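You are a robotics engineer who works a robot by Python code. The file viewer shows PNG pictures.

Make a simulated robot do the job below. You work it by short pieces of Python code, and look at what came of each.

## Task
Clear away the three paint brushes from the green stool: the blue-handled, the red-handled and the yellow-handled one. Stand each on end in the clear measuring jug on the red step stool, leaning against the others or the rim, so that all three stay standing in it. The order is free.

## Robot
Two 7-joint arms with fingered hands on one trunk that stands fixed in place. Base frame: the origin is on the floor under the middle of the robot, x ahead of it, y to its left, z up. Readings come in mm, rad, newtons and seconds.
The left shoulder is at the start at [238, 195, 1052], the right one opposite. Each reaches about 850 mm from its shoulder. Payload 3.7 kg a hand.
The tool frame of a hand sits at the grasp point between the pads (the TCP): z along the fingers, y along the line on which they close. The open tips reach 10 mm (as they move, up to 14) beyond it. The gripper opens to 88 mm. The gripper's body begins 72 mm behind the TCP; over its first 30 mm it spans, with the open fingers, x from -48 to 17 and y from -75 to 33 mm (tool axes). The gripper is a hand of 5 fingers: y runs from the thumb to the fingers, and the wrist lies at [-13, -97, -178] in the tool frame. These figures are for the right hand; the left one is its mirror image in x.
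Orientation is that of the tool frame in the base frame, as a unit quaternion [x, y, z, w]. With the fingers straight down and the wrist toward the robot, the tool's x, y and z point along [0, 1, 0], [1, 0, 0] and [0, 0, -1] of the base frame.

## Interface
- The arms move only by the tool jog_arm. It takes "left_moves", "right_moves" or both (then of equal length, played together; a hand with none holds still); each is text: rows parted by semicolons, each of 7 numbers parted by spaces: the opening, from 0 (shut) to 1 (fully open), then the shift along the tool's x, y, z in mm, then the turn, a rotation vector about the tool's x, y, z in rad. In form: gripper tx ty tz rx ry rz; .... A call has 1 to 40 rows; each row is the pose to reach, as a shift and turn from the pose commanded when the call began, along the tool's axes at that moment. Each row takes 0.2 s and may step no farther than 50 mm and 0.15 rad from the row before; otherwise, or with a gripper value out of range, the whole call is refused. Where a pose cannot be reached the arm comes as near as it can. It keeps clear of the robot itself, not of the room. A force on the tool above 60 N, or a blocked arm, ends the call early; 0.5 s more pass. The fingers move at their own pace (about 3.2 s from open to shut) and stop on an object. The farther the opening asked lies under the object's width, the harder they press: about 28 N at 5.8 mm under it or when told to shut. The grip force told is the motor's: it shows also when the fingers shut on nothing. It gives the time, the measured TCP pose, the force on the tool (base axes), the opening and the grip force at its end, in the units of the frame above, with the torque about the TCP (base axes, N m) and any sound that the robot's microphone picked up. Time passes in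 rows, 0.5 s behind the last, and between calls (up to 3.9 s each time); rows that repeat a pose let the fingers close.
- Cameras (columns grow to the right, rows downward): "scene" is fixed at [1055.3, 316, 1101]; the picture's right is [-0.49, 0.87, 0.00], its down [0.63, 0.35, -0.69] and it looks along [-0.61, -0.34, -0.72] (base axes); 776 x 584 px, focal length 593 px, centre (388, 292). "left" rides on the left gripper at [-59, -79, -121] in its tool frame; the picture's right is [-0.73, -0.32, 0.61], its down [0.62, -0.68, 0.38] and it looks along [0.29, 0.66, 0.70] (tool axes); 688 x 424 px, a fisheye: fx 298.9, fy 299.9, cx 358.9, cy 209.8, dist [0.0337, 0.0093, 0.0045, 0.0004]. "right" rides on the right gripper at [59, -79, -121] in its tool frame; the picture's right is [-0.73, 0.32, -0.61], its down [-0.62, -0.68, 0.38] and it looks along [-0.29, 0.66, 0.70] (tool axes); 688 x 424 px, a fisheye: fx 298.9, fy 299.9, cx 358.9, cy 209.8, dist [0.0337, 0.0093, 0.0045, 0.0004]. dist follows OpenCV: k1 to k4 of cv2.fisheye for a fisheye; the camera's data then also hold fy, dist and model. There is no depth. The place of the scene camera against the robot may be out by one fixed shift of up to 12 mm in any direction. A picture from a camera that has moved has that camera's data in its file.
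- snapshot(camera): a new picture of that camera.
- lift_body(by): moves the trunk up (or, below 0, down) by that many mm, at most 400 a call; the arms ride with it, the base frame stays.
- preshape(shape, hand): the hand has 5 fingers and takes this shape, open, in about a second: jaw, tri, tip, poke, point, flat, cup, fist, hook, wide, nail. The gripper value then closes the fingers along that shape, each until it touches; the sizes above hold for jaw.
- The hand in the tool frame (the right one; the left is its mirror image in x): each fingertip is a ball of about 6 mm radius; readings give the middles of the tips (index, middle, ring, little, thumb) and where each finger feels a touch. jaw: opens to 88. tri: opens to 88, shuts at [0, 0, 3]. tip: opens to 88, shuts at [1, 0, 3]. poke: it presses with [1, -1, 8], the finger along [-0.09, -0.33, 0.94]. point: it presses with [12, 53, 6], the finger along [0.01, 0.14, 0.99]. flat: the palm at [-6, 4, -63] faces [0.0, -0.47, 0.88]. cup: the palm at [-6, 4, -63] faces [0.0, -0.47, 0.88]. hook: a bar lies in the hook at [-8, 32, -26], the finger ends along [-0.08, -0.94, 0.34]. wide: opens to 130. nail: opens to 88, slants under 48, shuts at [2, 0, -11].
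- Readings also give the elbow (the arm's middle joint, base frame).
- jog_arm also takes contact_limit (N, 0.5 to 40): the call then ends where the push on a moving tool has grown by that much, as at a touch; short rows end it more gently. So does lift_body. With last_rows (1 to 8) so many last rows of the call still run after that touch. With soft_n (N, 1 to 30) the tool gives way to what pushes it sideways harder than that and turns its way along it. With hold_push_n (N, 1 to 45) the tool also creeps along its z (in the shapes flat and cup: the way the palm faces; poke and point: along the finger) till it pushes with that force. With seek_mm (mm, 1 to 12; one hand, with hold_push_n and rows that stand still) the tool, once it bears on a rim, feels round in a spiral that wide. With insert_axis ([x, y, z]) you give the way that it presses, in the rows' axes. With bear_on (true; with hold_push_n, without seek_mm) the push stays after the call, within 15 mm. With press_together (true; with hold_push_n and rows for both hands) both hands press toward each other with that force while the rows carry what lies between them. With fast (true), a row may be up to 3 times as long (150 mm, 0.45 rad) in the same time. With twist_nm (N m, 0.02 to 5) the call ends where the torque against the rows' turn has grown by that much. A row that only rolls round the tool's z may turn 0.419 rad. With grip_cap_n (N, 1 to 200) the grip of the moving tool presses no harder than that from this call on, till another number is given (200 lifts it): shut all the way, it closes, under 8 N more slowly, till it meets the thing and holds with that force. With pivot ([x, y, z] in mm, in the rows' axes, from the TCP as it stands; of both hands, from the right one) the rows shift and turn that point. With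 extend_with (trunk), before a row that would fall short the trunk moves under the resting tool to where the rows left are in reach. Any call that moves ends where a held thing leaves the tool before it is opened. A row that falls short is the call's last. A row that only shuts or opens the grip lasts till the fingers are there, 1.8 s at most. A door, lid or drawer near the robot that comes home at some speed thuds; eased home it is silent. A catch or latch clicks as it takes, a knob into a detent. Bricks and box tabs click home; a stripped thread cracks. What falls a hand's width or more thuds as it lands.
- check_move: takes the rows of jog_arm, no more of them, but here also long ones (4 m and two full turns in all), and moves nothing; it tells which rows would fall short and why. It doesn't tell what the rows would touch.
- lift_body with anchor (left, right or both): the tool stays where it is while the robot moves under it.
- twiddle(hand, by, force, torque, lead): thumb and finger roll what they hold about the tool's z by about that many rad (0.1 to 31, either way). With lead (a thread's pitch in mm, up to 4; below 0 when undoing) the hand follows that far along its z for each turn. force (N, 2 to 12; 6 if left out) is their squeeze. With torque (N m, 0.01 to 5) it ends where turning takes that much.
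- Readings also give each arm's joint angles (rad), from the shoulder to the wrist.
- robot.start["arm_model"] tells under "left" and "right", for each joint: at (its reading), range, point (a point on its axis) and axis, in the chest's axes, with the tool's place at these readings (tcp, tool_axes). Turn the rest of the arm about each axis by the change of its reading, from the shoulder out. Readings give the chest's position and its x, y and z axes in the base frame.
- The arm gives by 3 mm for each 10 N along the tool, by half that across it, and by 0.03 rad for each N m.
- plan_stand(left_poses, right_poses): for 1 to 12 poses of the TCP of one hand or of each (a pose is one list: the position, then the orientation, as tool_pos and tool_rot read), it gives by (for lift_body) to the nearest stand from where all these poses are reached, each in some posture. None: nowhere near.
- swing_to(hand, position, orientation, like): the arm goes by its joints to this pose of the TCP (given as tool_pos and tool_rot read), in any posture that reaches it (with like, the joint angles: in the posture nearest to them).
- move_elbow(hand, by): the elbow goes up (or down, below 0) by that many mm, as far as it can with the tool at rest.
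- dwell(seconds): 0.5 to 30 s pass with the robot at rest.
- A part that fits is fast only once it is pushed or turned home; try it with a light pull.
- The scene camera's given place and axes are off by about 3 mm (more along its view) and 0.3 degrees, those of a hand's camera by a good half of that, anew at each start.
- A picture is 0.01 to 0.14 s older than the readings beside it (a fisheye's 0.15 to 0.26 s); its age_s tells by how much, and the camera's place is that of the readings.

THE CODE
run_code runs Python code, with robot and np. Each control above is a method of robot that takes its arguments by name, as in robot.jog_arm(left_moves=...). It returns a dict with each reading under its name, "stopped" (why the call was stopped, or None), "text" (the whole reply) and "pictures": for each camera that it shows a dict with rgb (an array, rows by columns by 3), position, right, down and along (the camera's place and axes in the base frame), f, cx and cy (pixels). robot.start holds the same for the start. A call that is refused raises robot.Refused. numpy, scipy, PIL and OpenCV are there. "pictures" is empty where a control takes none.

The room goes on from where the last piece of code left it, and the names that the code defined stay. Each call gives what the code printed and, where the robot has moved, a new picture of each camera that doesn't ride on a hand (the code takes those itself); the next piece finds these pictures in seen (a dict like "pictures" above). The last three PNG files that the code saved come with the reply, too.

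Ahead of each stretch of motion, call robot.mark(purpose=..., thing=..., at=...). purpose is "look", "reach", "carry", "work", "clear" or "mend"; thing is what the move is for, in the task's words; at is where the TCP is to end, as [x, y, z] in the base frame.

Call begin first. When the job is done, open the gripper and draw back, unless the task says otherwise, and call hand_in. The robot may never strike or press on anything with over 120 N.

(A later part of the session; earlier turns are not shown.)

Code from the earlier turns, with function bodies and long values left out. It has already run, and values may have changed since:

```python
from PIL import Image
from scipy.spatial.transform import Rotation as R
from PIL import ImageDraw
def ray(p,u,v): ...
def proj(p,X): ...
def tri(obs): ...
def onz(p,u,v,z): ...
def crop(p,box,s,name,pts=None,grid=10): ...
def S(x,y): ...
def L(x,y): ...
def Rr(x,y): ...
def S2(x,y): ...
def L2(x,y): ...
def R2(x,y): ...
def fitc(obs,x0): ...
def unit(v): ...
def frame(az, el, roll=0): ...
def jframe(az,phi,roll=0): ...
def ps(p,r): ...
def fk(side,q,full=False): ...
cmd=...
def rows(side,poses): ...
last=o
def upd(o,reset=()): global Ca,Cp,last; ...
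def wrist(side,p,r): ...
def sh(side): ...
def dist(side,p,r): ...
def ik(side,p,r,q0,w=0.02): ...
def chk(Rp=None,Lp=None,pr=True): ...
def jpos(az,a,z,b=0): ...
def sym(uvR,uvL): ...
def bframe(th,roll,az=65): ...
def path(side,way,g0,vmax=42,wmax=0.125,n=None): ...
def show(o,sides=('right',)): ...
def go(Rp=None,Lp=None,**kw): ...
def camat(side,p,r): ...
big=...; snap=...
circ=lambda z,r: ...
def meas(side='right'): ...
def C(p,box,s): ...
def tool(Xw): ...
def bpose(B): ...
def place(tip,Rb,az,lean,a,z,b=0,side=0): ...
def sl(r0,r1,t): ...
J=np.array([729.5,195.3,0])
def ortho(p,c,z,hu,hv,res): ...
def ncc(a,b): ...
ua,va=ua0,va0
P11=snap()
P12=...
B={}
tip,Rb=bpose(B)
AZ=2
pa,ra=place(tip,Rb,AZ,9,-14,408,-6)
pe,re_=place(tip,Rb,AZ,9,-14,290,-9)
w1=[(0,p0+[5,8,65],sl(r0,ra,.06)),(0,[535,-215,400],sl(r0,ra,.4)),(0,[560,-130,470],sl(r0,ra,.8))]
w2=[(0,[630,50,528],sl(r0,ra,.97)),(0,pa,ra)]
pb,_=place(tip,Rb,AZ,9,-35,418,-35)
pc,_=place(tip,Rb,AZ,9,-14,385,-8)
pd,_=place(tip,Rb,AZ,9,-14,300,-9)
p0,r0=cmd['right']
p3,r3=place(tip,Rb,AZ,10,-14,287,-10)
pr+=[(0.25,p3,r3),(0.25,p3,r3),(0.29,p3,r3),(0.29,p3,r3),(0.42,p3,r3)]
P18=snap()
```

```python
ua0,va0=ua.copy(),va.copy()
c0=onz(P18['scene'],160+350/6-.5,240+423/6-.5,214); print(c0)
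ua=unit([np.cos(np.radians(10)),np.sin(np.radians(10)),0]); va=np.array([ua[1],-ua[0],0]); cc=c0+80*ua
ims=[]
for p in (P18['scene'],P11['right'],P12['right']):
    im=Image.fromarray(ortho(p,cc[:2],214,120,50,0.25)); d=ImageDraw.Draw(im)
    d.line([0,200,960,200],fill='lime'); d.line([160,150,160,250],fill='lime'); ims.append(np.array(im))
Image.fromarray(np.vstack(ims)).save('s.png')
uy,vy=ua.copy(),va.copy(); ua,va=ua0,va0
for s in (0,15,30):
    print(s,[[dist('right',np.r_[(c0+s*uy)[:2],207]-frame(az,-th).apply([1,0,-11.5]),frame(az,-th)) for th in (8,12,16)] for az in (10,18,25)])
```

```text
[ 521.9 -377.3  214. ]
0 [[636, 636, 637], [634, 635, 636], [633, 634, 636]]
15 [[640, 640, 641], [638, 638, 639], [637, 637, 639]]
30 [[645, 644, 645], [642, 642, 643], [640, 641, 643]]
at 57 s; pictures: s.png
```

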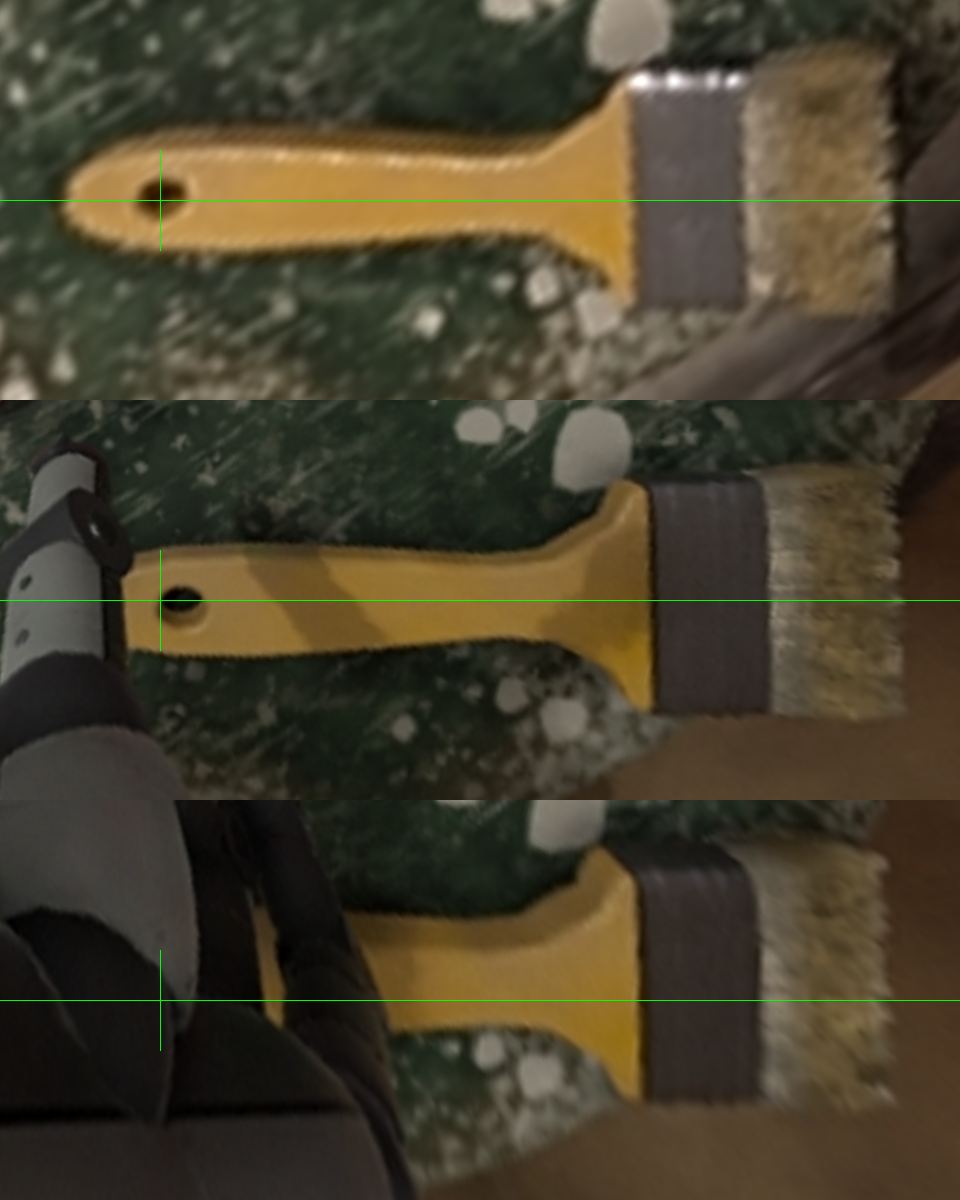

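```python
uy=unit([np.cos(np.radians(10.5)),np.sin(np.radians(10.5)),0]); vy=np.array([uy[1],-uy[0],0])
fy=frame(13,-13); gy=np.array([524,-377.5,207.])+5*uy; ty=gy-fy.apply([1,0.5,-11.5]); print(ty,dist('right',ty,fy))
cmd['right']=(meas()[0],cmd['right'][1]); p0,r0=cmd['right']
way=[(0.42,p0+[-25,-15,50],r0),(0.43,[625,-50,455],sl(r0,fy,.3)),(0.45,[540,-320,320],sl(r0,fy,.88)),(0.45,ty+[0,0,32],fy)]
pr=path('right',way,0.42,vmax=42); print(len(pr))
fy2=frame(35,-13); ty2=np.array([482,-350,209.])-fy2.apply([1,0.5,-11.5])
t=chk(pr+[(0.45,ty+[0,0,10],fy),(0.45,ty,fy),(0.45,ty-[0,0,2],fy),(0.45,ty2,fy2)])
if t.startswith('every'):
    robot.mark(purpose='reach',thing='yellow-handled paint brush',at=list(ty))
    go(pr)
    print([(meas()[0]+meas()[1].apply(t)).round(1) for t in last['right_fingertips']])
    P19=snap(); crop(P19['right'],(120,120,460,380),4,'r.png',[gy+[0,0,7]+s*uy for s in (-5,20,50,80)]); crop(P19['left'],(370,50,570,250),5,'l.png',circ(233.4,48.5))
```

```text
[ 530.37503608 -375.73888868  195.5697932 ] 637
31
every row is in reach
t 63.8 stopped None
  right tool_pos [533.9, -375.1, 224.9]
  right wrist_force [0.0, -0.4, -0.7]
  right ft_torque [-0.02, 0.0, -0.03]
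  right gripper_width 39.1
  right grip_force 0.0
  right fingertips [[0.5, 25.6, -9.6], [-7.8, -2.9, -40.0], [-21.7, -6.3, -46.2], [-31.0, -6.0, -52.5], [1.4, -26.3, -11.9]]
  right joint angles [0.892, 0.396, -0.581, 0.829, -0.569, -0.726, 2.492]
  right elbow [296.1, -306.4, 655.8]
  err [ 3.5  0.6 -2.7] 0.006
  right joints allow a turn about the tool's z of: [1.396, -0.873]
  chest position: [270.2, 0.9, 986.8]
[array([ 538.1, -400.4,  234.3]), array([ 517. , -376.2,  262.1]), array([ 501.6, -376.3,  264.9]), array([ 491.5, -379. ,  269. ]), array([ 526.5, -349.8,  236.8])]
at 64 s; pictures: scene, r.png, l.png
```

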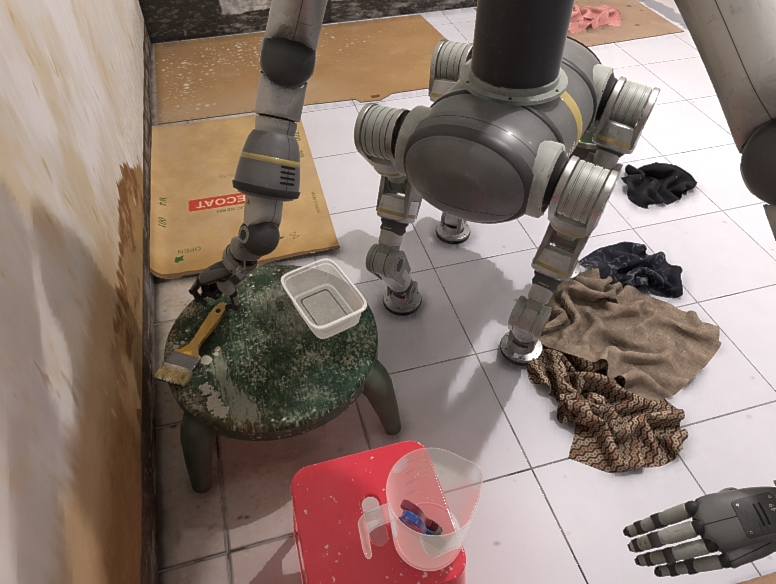

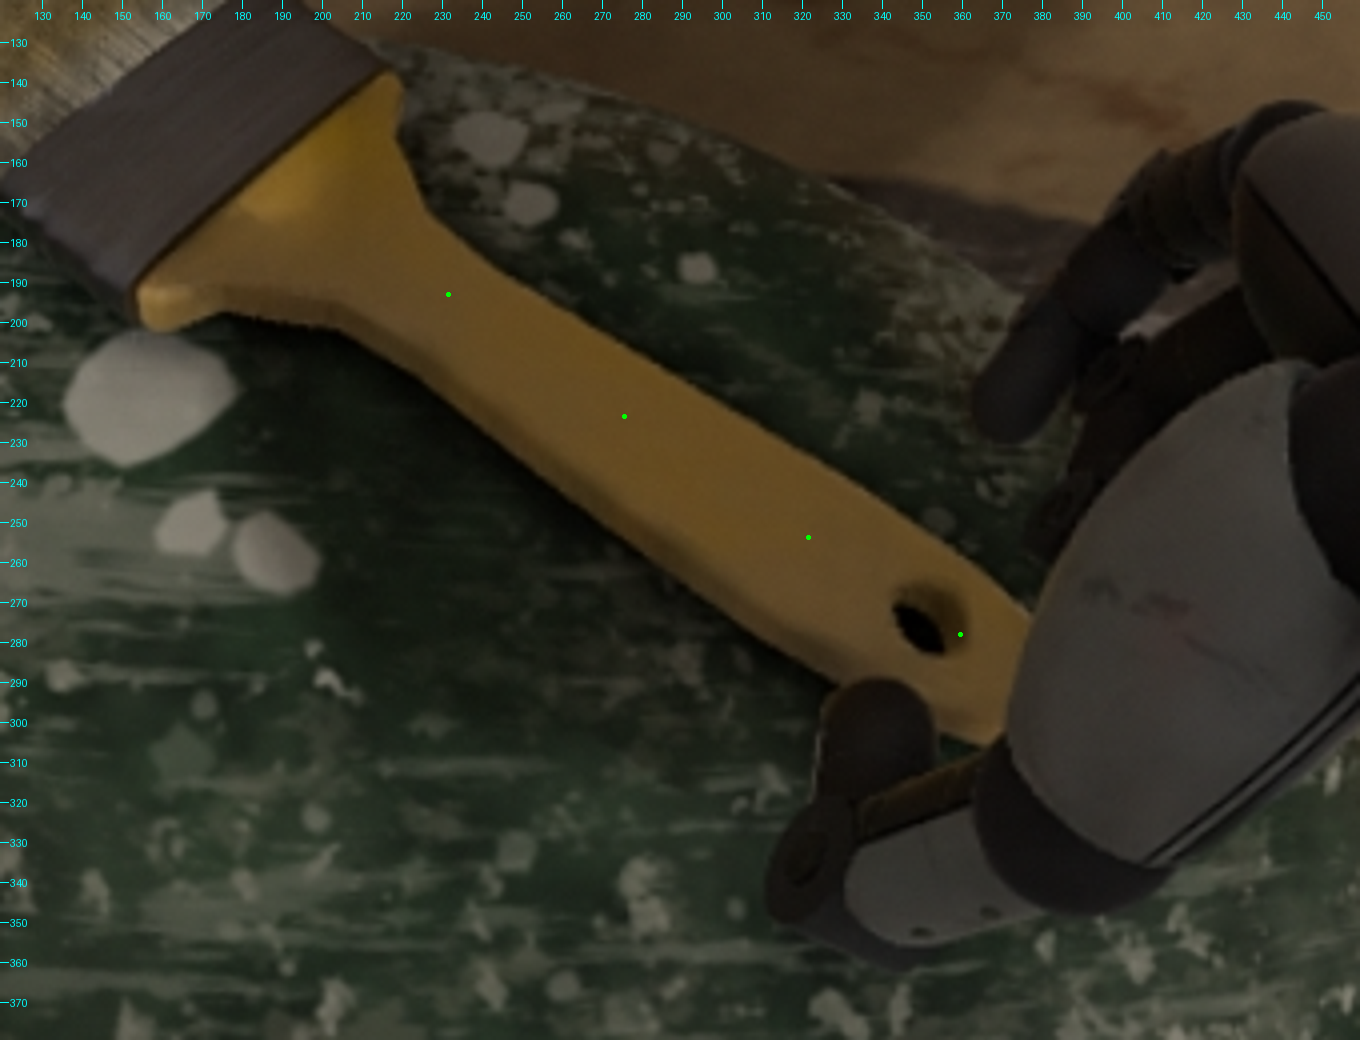

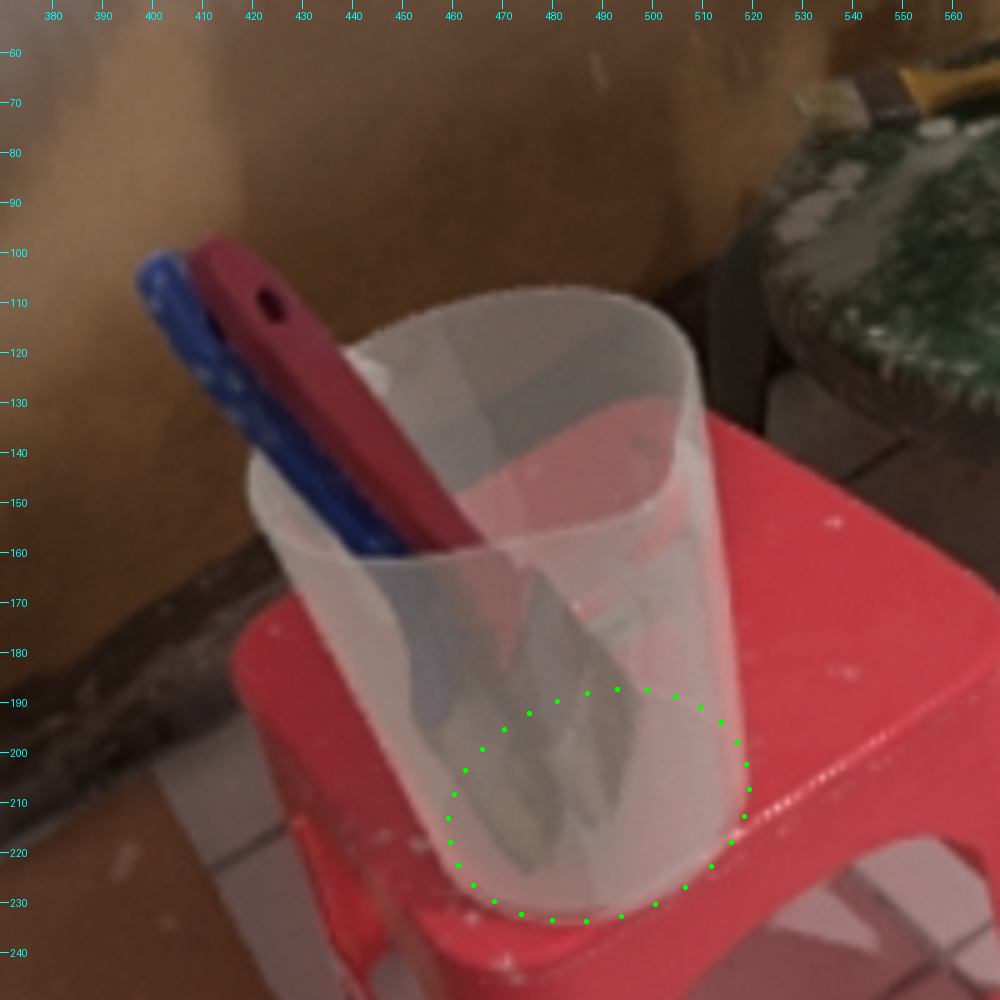

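```python
print((meas()[1]*cmd['right'][1].inv()).as_rotvec().round(4))
cmd['right']=(meas()[0],sl(cmd['right'][1],meas()[1],.7)); p0,r0=cmd['right']
tgt=np.r_[p0[:2]-0.7*vy[:2],195.5]; print(dist('right',tgt,r0))
pr=[]
for dz,t in [(24,.3),(19,.6),(14,.9),(9,1),(5.5,1),(3,1),(1.5,1),(0,1),(-1,1),(-2,1)]:
    p=p0+(tgt-p0)*t; p[2]=tgt[2]+dz; pr.append((0.45,p,r0))
if chk(pr).startswith('every'):
    go(pr,contact_limit=3)
    print([(meas()[0]+meas()[1].apply(t)).round(1) for t in last['right_fingertips']])
    P20=snap(); crop(P20['right'],(60,60,460,380),3,'r.png')
```

```text
[ 0.0021 -0.0028  0.0053]
638
every row is in reach
t 66.3 stopped stopped in row 10 (right hand): the force on the tool changed by as much as was asked; the commanded pose now lies on the row's line, as far along as the tool got
  right tool_pos [532.4, -374.4, 196.3]
  right wrist_force [0.8, 0.5, 1.1]
  right ft_torque [-0.04, -0.01, -0.02]
  right gripper_width 40.1
  right grip_force 0.0
  right fingertips [[1.2, 25.9, -10.5], [-7.8, -2.9, -40.0], [-21.7, -6.3, -46.2], [-31.0, -6.0, -52.5], [1.4, -26.3, -11.9]]
  right joint angles [1.038, 0.281, -0.625, 0.442, -0.766, -0.569, 2.719]
  right elbow [342.1, -271.9, 650.1]
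  err [-1.4  0.   2.8] 0.002
  right_touch: [[-2.1, 23.1, -4.8], -, -, -, -]
  right joints allow a turn about the tool's z of: [0.524, -0.349]
  chest position: [270.2, 0.9, 986.8]
  stopped in row 10 (right hand): the force on the tool changed by as much as was asked; the commanded pose now lies on the row's line, as far along as the tool got
[array([ 537.2, -399.9,  206.8]), array([ 515.5, -375.4,  233.5]), array([ 500.1, -375.5,  236.3]), array([ 490. , -378.2,  240.4]), array([ 525. , -349.1,  208.2])]
at 66 s; pictures: scene, r.png
```

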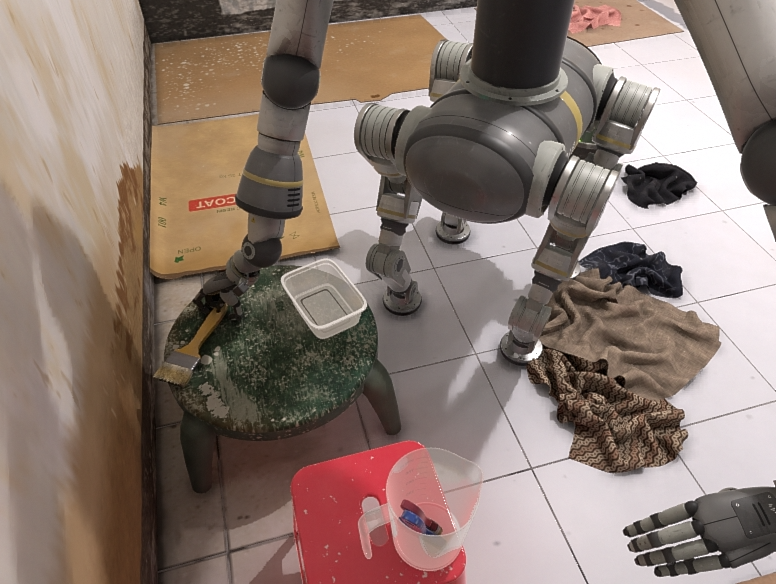

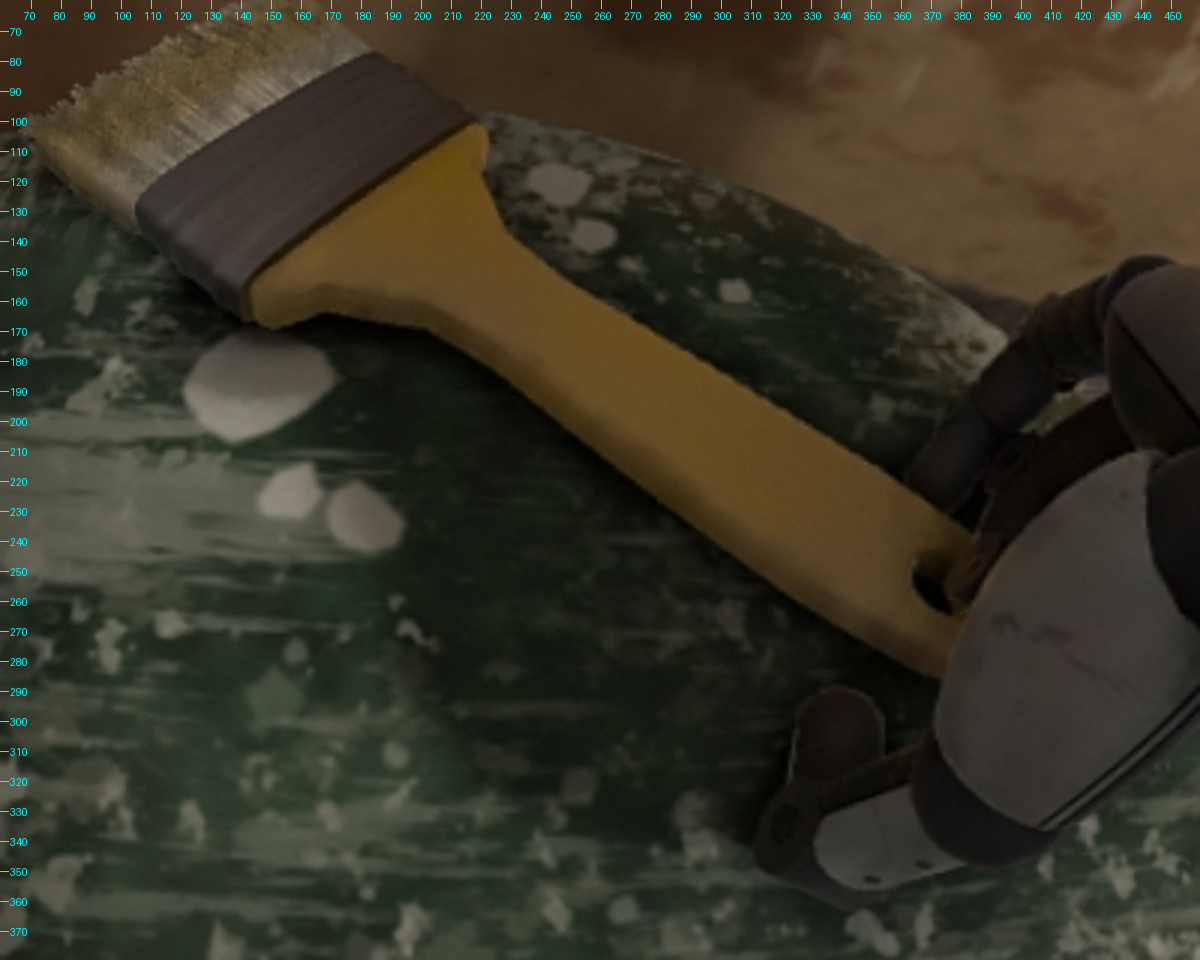

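```python
p0,r0=cmd['right']; p=p0+2.5*uy+1.0*vy
go([(0,p,r0)]*2,grip_cap_n=10)
P21=snap(); crop(P21['right'],(60,60,460,380),3,'r.png')
```

```text
t 67.1 stopped None
  right tool_pos [534.8, -374.4, 194.3]
  right wrist_force [0.0, -0.1, -0.5]
  right ft_torque [0.04, -0.04, -0.02]
  right gripper_width 28.6
  right grip_force 0.1
  right fingertips [[2.2, 18.5, -10.8], [-7.8, -2.9, -40.0], [-21.7, -6.3, -46.2], [-31.0, -6.0, -52.5], [0.9, -21.7, -12.8]]
  right joint angles [1.047, 0.278, -0.625, 0.429, -0.77, -0.564, 2.721]
  right elbow [345.8, -270.6, 654.7]
  err [-0.2  0.5 -2. ] 0.003
  right joints allow a turn about the tool's z of: [0.524, -0.349]
  chest position: [270.2, 0.9, 986.8]
at 67 s; pictures: scene, r.png
```

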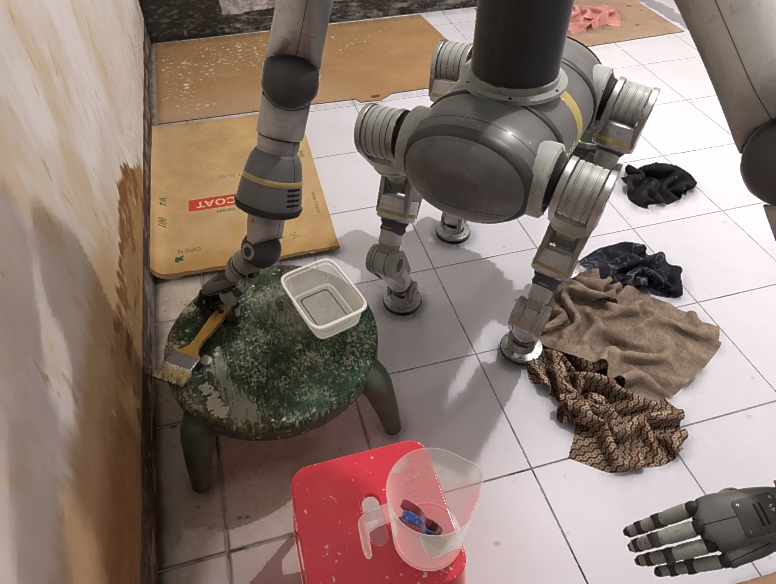

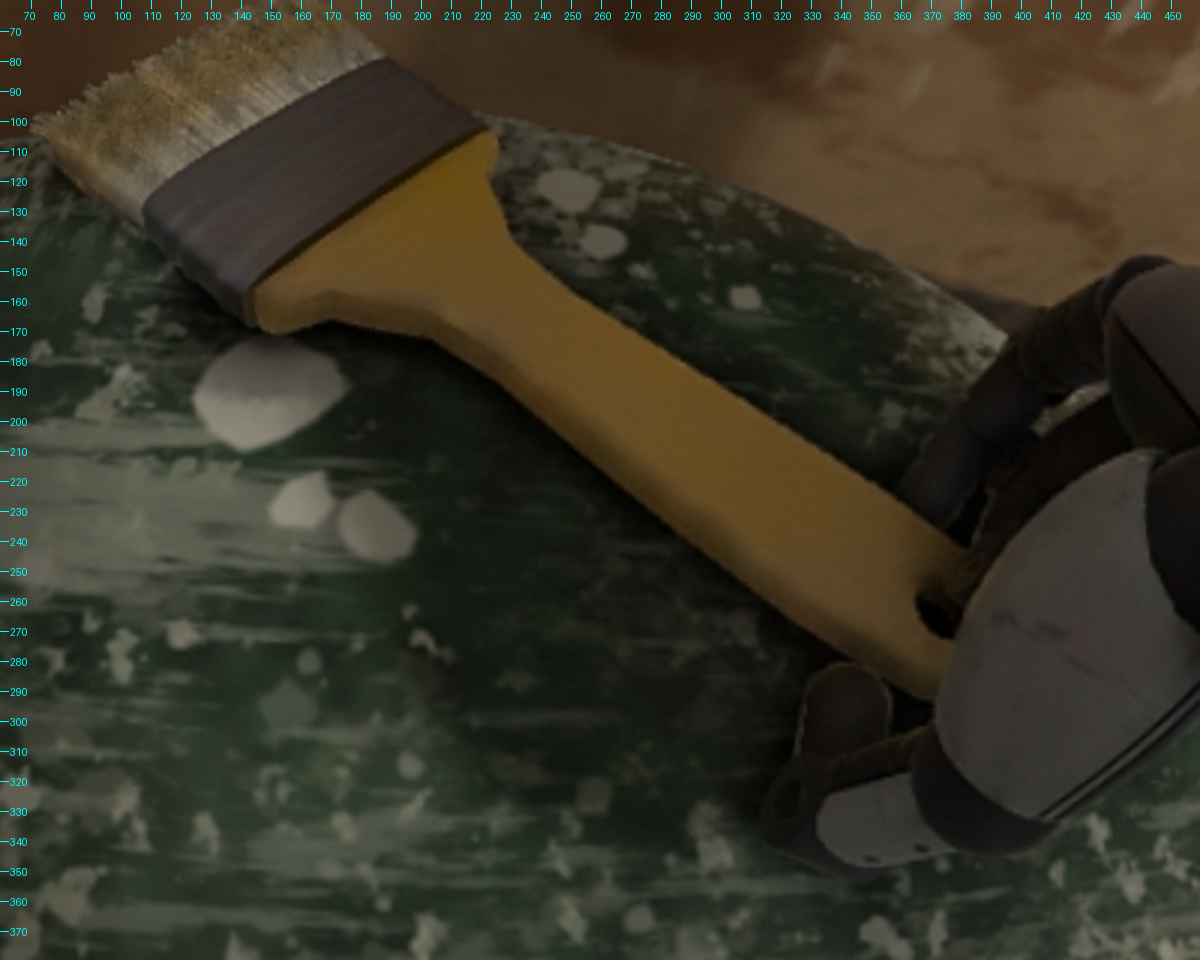

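```python
o=robot.dwell(seconds=0.5); show(o); upd(o)
P21=snap(); crop(P21['right'],(60,60,460,380),3,'r.png')
```

```text
t 67.7 stopped None
  right tool_pos [534.4, -374.8, 194.3]
  right wrist_force [0.7, -0.4, -1.1]
  right ft_torque [0.04, 0.01, 0.01]
  right gripper_width 22.2
  right grip_force 10.2
  right fingertips [[2.6, 15.9, -10.9], [-6.9, -2.7, -40.7], [-21.1, -6.2, -47.8], [-31.0, -6.2, -54.3], [0.9, -19.4, -12.6]]
  right joint angles [1.045, 0.278, -0.625, 0.429, -0.768, -0.564, 2.721]
  right elbow [345.8, -270.6, 654.7]
  err [-0.6  0.1 -2. ] 0.0
  left_mean force: [0.2, 0.24, 0.53]
  right_mean force: [-0.42, -0.06, 0.27]
  right_touch: [[1.9, 12.2, -10.1], -, -, -, [0.7, -14.4, -9.9]]
  chest position: [270.2, 0.9, 986.8]
at 68 s; pictures: scene, r.png
```

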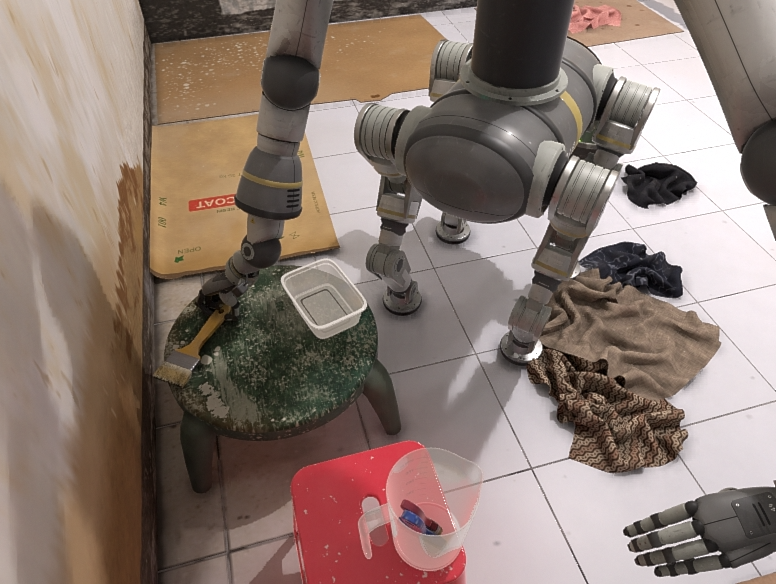

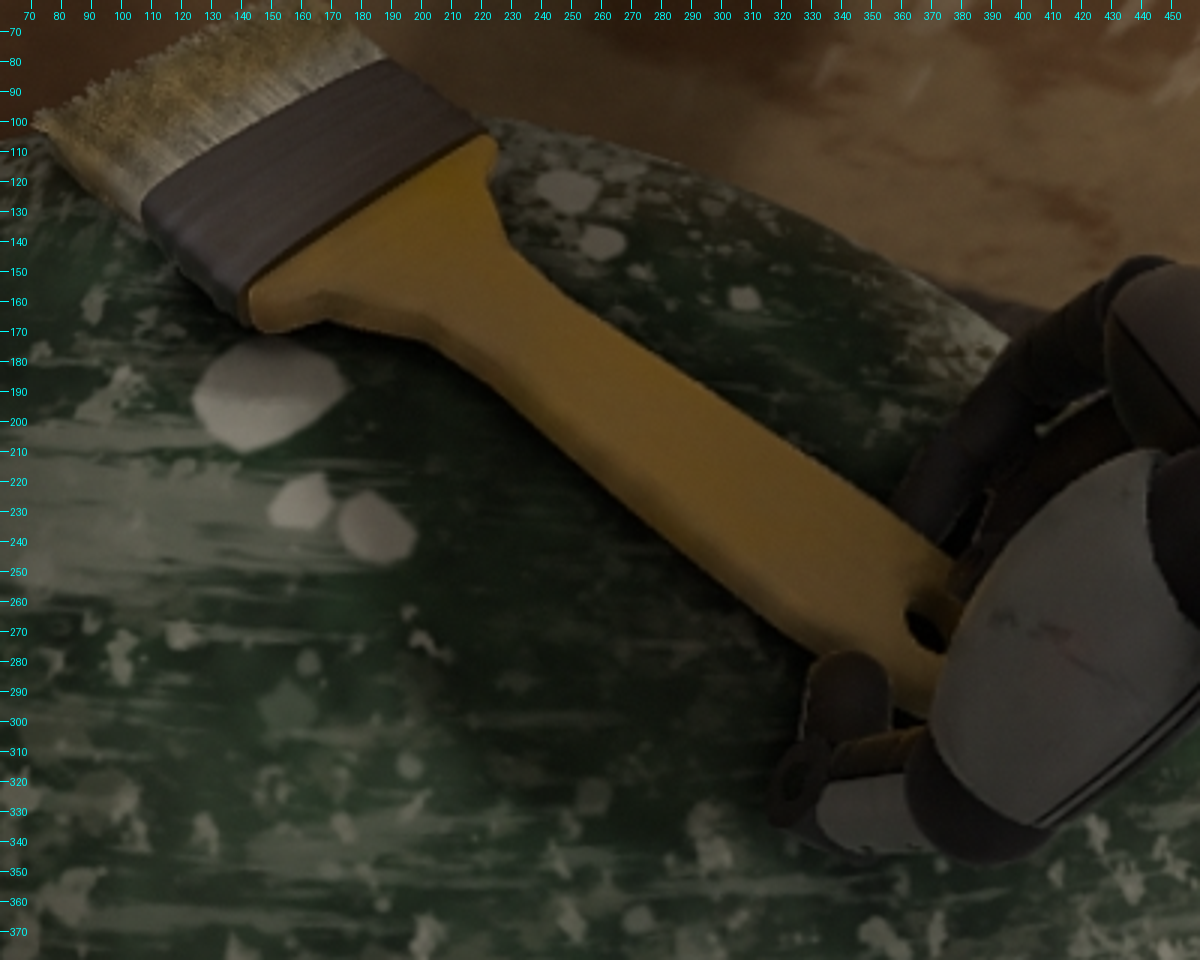

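```python
p0,r0=cmd['right']
Rz=lambda d:R.from_rotvec([0,0,np.radians(d)])
p2=np.array([486,-348,p0[2]+3.5]); r2=Rz(27)*r0
pr=path('right',[(0,p0-18*uy+[0,3,2.5],Rz(4)*r0),(0,p2,r2)],0,vmax=9,wmax=.065); print(len(pr))
if chk(pr).startswith('every'):
    robot.mark(purpose='mend',thing='yellow-handled paint brush',at=list(p2))
    go(pr,grip_cap_n=12)
    P22=snap(); crop(P22['right'],(60,60,460,380),3,'r.png')
```

```text
11
every row is in reach
t 70.5 stopped None
  right tool_pos [486.6, -347.2, 199.3]
  right wrist_force [0.3, -0.6, -0.6]
  right ft_torque [0.03, 0.02, 0.01]
  right gripper_width 19.6
  right grip_force 12.3
  right fingertips [[2.6, 16.3, -9.8], [-6.3, -1.1, -48.8], [-20.2, -5.2, -55.0], [-31.2, -4.3, -59.2], [1.1, -17.9, -11.0]]
  right joint angles [0.84, 0.435, -0.763, 0.724, -1.096, -0.482, 2.808]
  right elbow [274.3, -316.7, 661.8]
  err [ 0.6  0.8 -0.5] 0.003
  right_touch: [[2.5, 12.0, -7.8], -, -, -, [0.4, -14.7, -8.6]]
  right joints allow a turn about the tool's z of: [1.745, -0.175]
  chest position: [270.3, 0.9, 986.8]
at 70 s; pictures: scene, r.png
```

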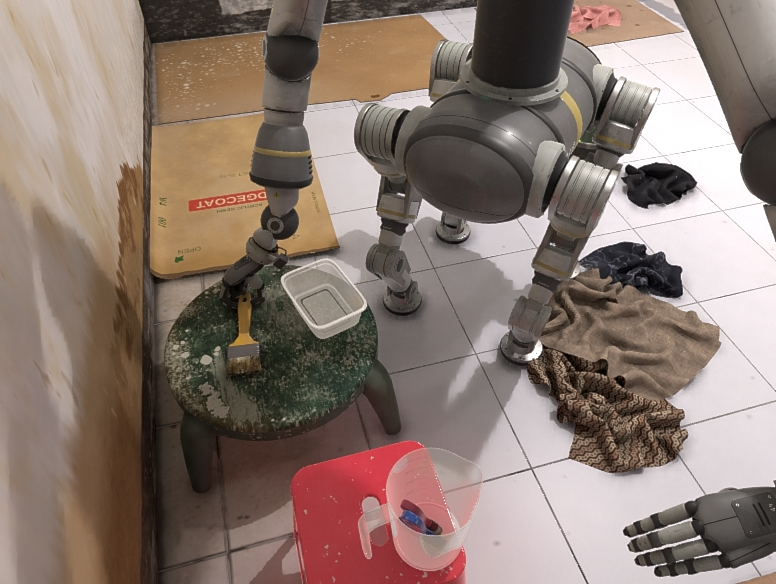

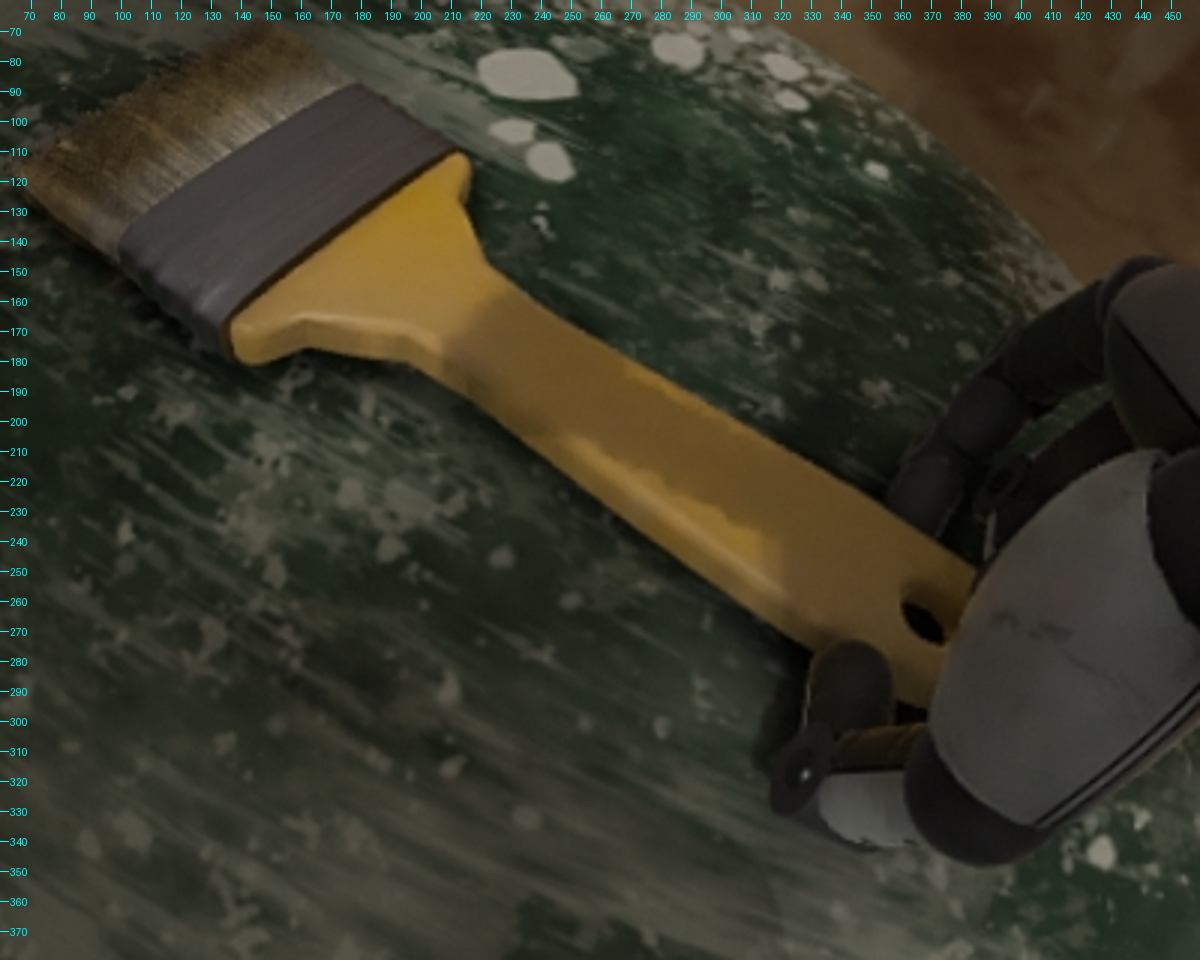

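```python
robot.mark(purpose='carry',thing='yellow-handled paint brush',at=list(jpos(0,10,412)))
p0,r0=cmd['right']
go([(0,p0+[0,0,z],r0) for z in (2,6,11,16,21,24)],grip_cap_n=14)
P23=snap(); crop(P23['right'],(60,60,460,380),3,'r.png'); crop(P23['scene'],(190,260,300,385),9,'s.png')
```

```text
t 72.2 stopped None
  right tool_pos [486.7, -347.5, 223.7]
  right wrist_force [0.1, -0.2, 0.1]
  right ft_torque [-0.04, 0.02, -0.01]
  right gripper_width 18.6
  right grip_force 13.7
  right fingertips [[5.2, 15.1, -10.0], [-6.3, -1.1, -48.8], [-20.2, -5.2, -55.0], [-31.2, -4.3, -59.2], [2.3, -17.9, -11.5]]
  right joint angles [0.759, 0.515, -0.726, 0.948, -0.902, -0.541, 2.595]
  right elbow [253.7, -343.0, 672.4]
  err [ 0.7  0.5 -0.1] 0.003
  right_touch: [[4.9, 12.0, -7.0], -, -, -, [0.7, -14.0, -9.3]]
  right joints allow a turn about the tool's z of: [2.269, -0.349]
  chest position: [270.3, 0.9, 986.8]
at 72 s; pictures: scene, r.png, s.png
```

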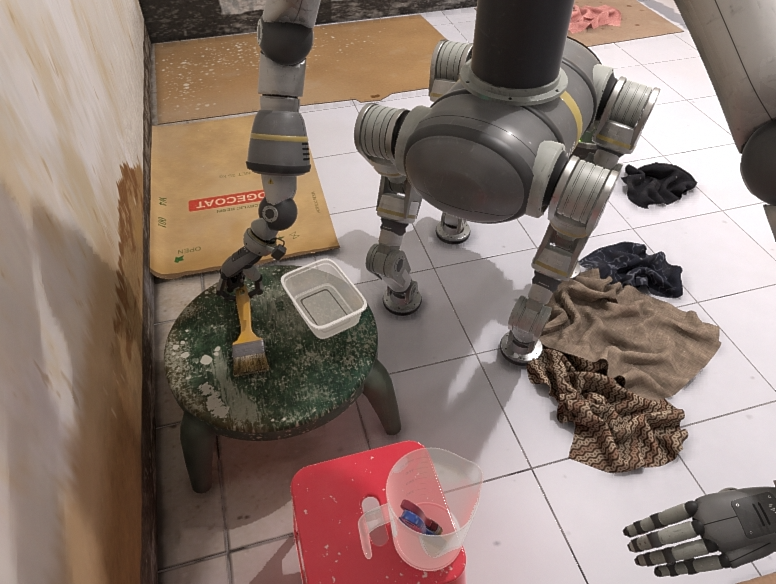

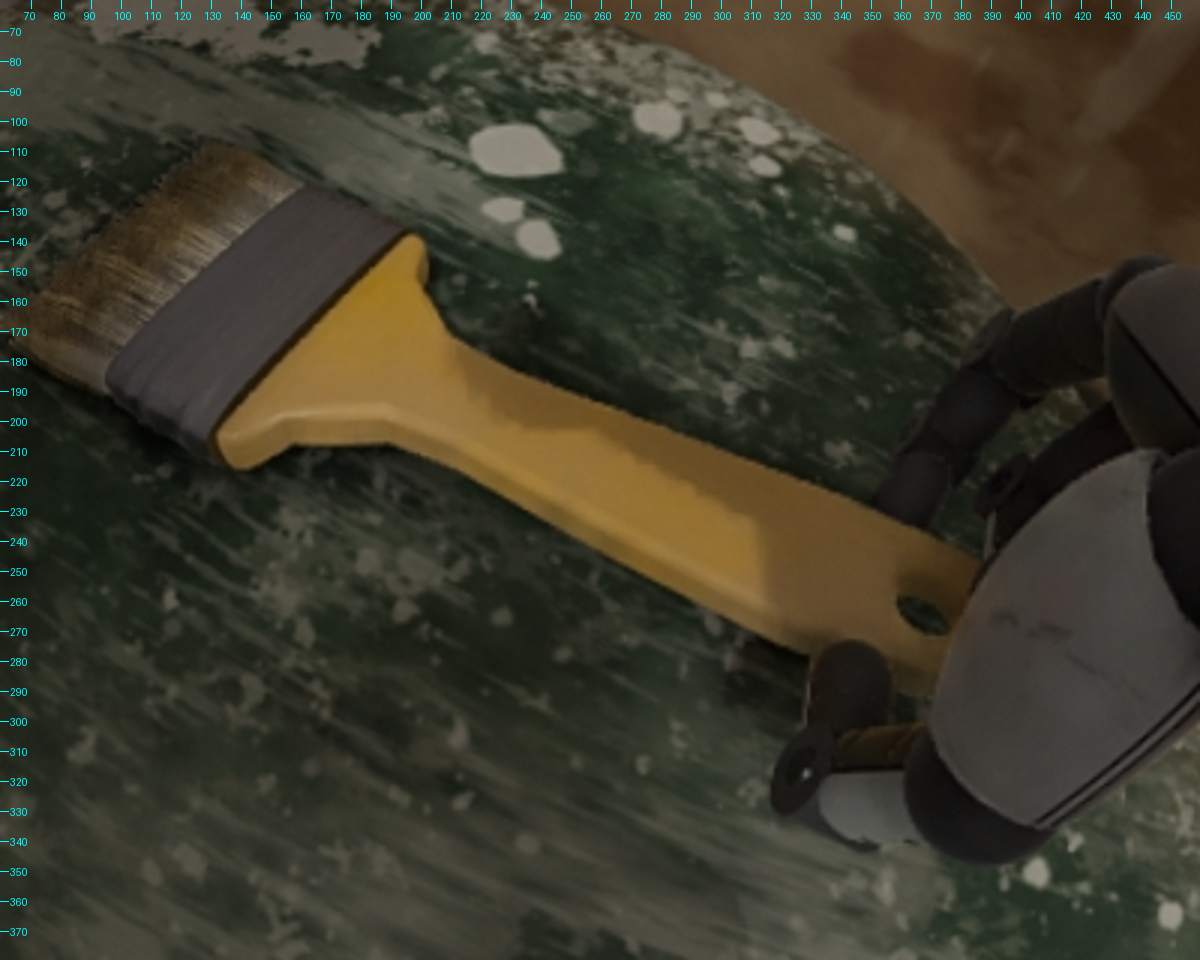

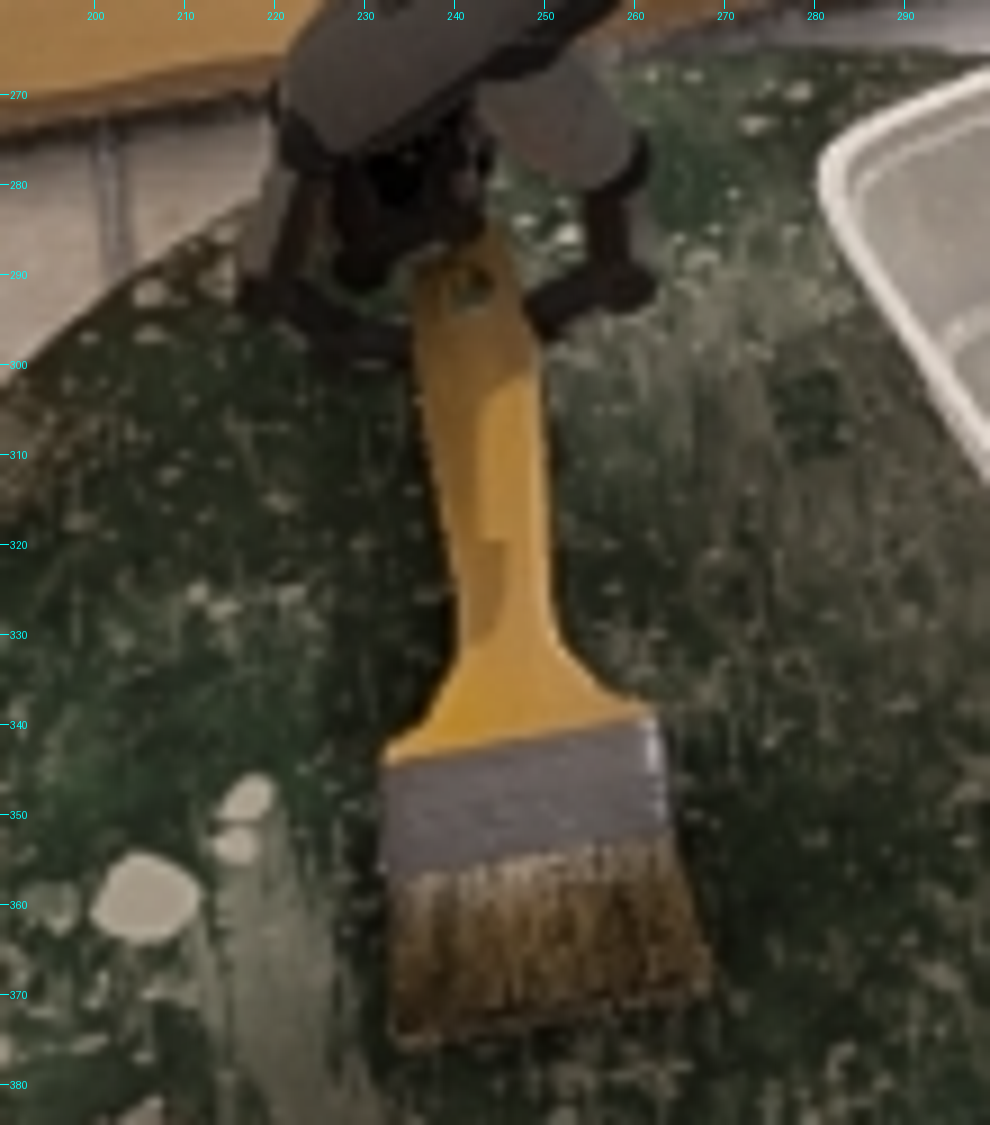

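```python
p0,r0=cmd['right']
robot.mark(purpose='mend',thing='yellow-handled paint brush',at=[523,-312,196])
pr=[(0,p0-[0,0,z],r0) for z in (4,11,18,23,25.5)]
go(pr+[(0.45,pr[-1][1],r0)],grip_cap_n=12)
P24=snap()
ims=[]
cc=meas()[0]+75*ua
for p in (P24['scene'],P24['right']):
    im=Image.fromarray(ortho(p,cc[:2],214,120,50,0.25)); d=ImageDraw.Draw(im)
    d.line([0,200,960,200],fill='lime'); d.line([180,150,180,250],fill='lime'); ims.append(np.array(im))
Image.fromarray(np.vstack(ims)).save('s.png')
```

```text
t 74.8 stopped None
  right tool_pos [486.7, -347.1, 197.7]
  right wrist_force [0.7, -0.1, -0.2]
  right ft_torque [0.0, 0.0, 0.02]
  right gripper_width 40.2
  right grip_force 0.0
  right fingertips [[0.7, 26.1, -10.5], [-6.9, -3.4, -39.8], [-21.3, -5.3, -47.6], [-31.4, -7.1, -53.3], [0.8, -26.9, -11.7]]
  right joint angles [0.843, 0.422, -0.745, 0.705, -1.126, -0.471, 2.82]
  right elbow [276.7, -311.9, 660.6]
  err [ 0.7  0.9 -0.6] 0.003
  right joints allow a turn about the tool's z of: [1.745, -0.175]
  chest position: [270.2, 0.9, 986.8]
at 75 s; pictures: scene, s.png
```

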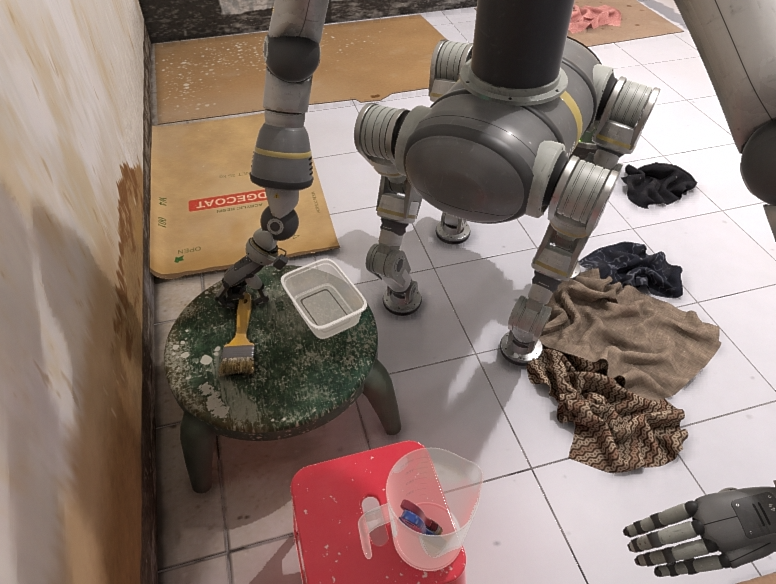

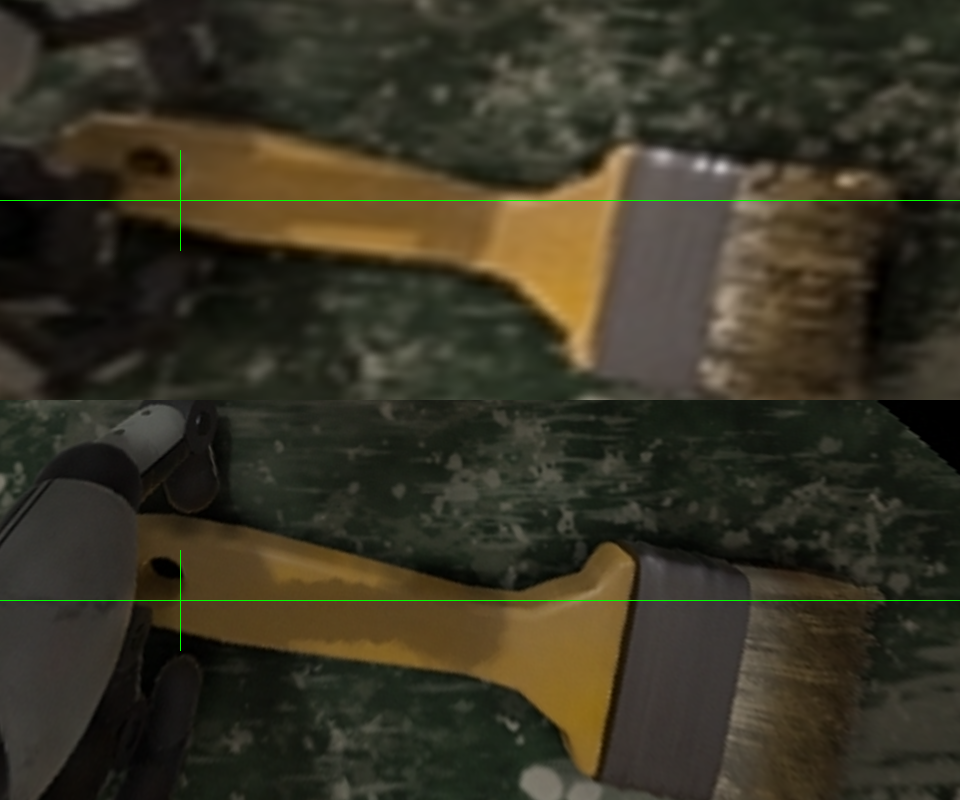

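```python
yh=meas()[0]-6*ua-6.2*va; yh[2]=207; azy=33.8; uy=unit([np.cos(np.radians(azy)),np.sin(np.radians(azy)),0]); vy=np.array([uy[1],-uy[0],0])
fy=frame(azy,-15); gy=yh+63*uy; ty=gy-fy.apply([1,-0.5,-11.5]); ty[2]=195.6; print(ty,dist('right',ty,fy))
cmd['right']=(meas()[0],cmd['right'][1]); p0,r0=cmd['right']
pr=[]
for t,z in [(.06,201),(.22,204),(.48,205),(.74,205),(.92,203.5),(1,201)]:
    p=p0+(ty-p0)*t; p[2]=z; pr.append((0.45,p,sl(r0,fy,t)))
pd=[(0.45,ty+[0,0,dz],fy) for dz in (3.5,2,.8,-.4,-1.6,-2.8,-4)]
if chk(pr+pd).startswith('every'):
    robot.mark(purpose='reach',thing='yellow-handled paint brush',at=list(ty))
    go(pr); go(pd,contact_limit=3)
    print([(meas()[0]+meas()[1].apply(t)).round(1) for t in last['right_fingertips']])
    P25=snap(); crop(P25['right'],(120,90,460,350),4,'r.png',[gy+[0,0,7]+s*uy for s in (0,20,40)]); crop(P25['scene'],(190,260,300,385),9,'s.png')
```

```text
[ 532.37571786 -311.13374271  195.6       ] 628
every row is in reach
t 76.6 stopped None
  right tool_pos [532.2, -312.0, 201.8]
  right wrist_force [-1.6, 0.4, 0.5]
  right ft_torque [0.0, 0.0, -0.03]
  right gripper_width 40.2
  right grip_force 0.1
  right fingertips [[0.7, 26.1, -10.5], [-6.9, -3.4, -39.8], [-21.3, -5.3, -47.6], [-31.9, -7.4, -51.9], [0.8, -26.9, -11.7]]
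  right joint angles [0.911, 0.33, -0.682, 0.691, -0.965, -0.531, 2.662]
  right elbow [299.3, -286.2, 649.0]
  err [-0.2 -0.9  0.8] 0.005
  right joints allow a turn about the tool's z of: [1.571, -0.349]
  chest position: [270.2, 0.9, 986.8]
t 78.3 stopped stopped in row 6 (right hand): the force on the tool changed by as much as was asked; the commanded pose now lies on the row's line, as far along as the tool got
  right tool_pos [532.1, -312.3, 196.6]
  right wrist_force [-0.5, -0.1, 1.6]
  right ft_torque [0.02, -0.01, -0.01]
  right gripper_width 40.2
  right grip_force 0.1
  right fingertips [[0.7, 26.1, -10.5], [-6.9, -3.4, -39.8], [-21.3, -5.3, -47.6], [-31.9, -7.4, -51.9], [1.4, -26.5, -11.0]]
  right joint angles [0.935, 0.309, -0.693, 0.623, -1.019, -0.511, 2.724]
  right elbow [308.0, -280.7, 647.4]
  err [-0.3 -1.2  5. ] 0.005
  right_touch: [-, -, -, -, [-1.6, -22.3, -4.7]]
  right joints allow a turn about the tool's z of: [1.396, -0.175]
  chest position: [270.1, 0.9, 986.8]
  stopped in row 6 (right hand): the force on the tool changed by as much as was asked; the commanded pose now lies on the row's line, as far along as the tool got
[array([ 545. , -335.1,  206.8]), array([ 516.2, -319.1,  233.2]), array([ 501.9, -326.4,  237. ]), array([ 491.3, -331. ,  238.4]), array([ 516.1, -291.2,  207.7])]
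at 78 s; pictures: scene, r.png, s.png
```

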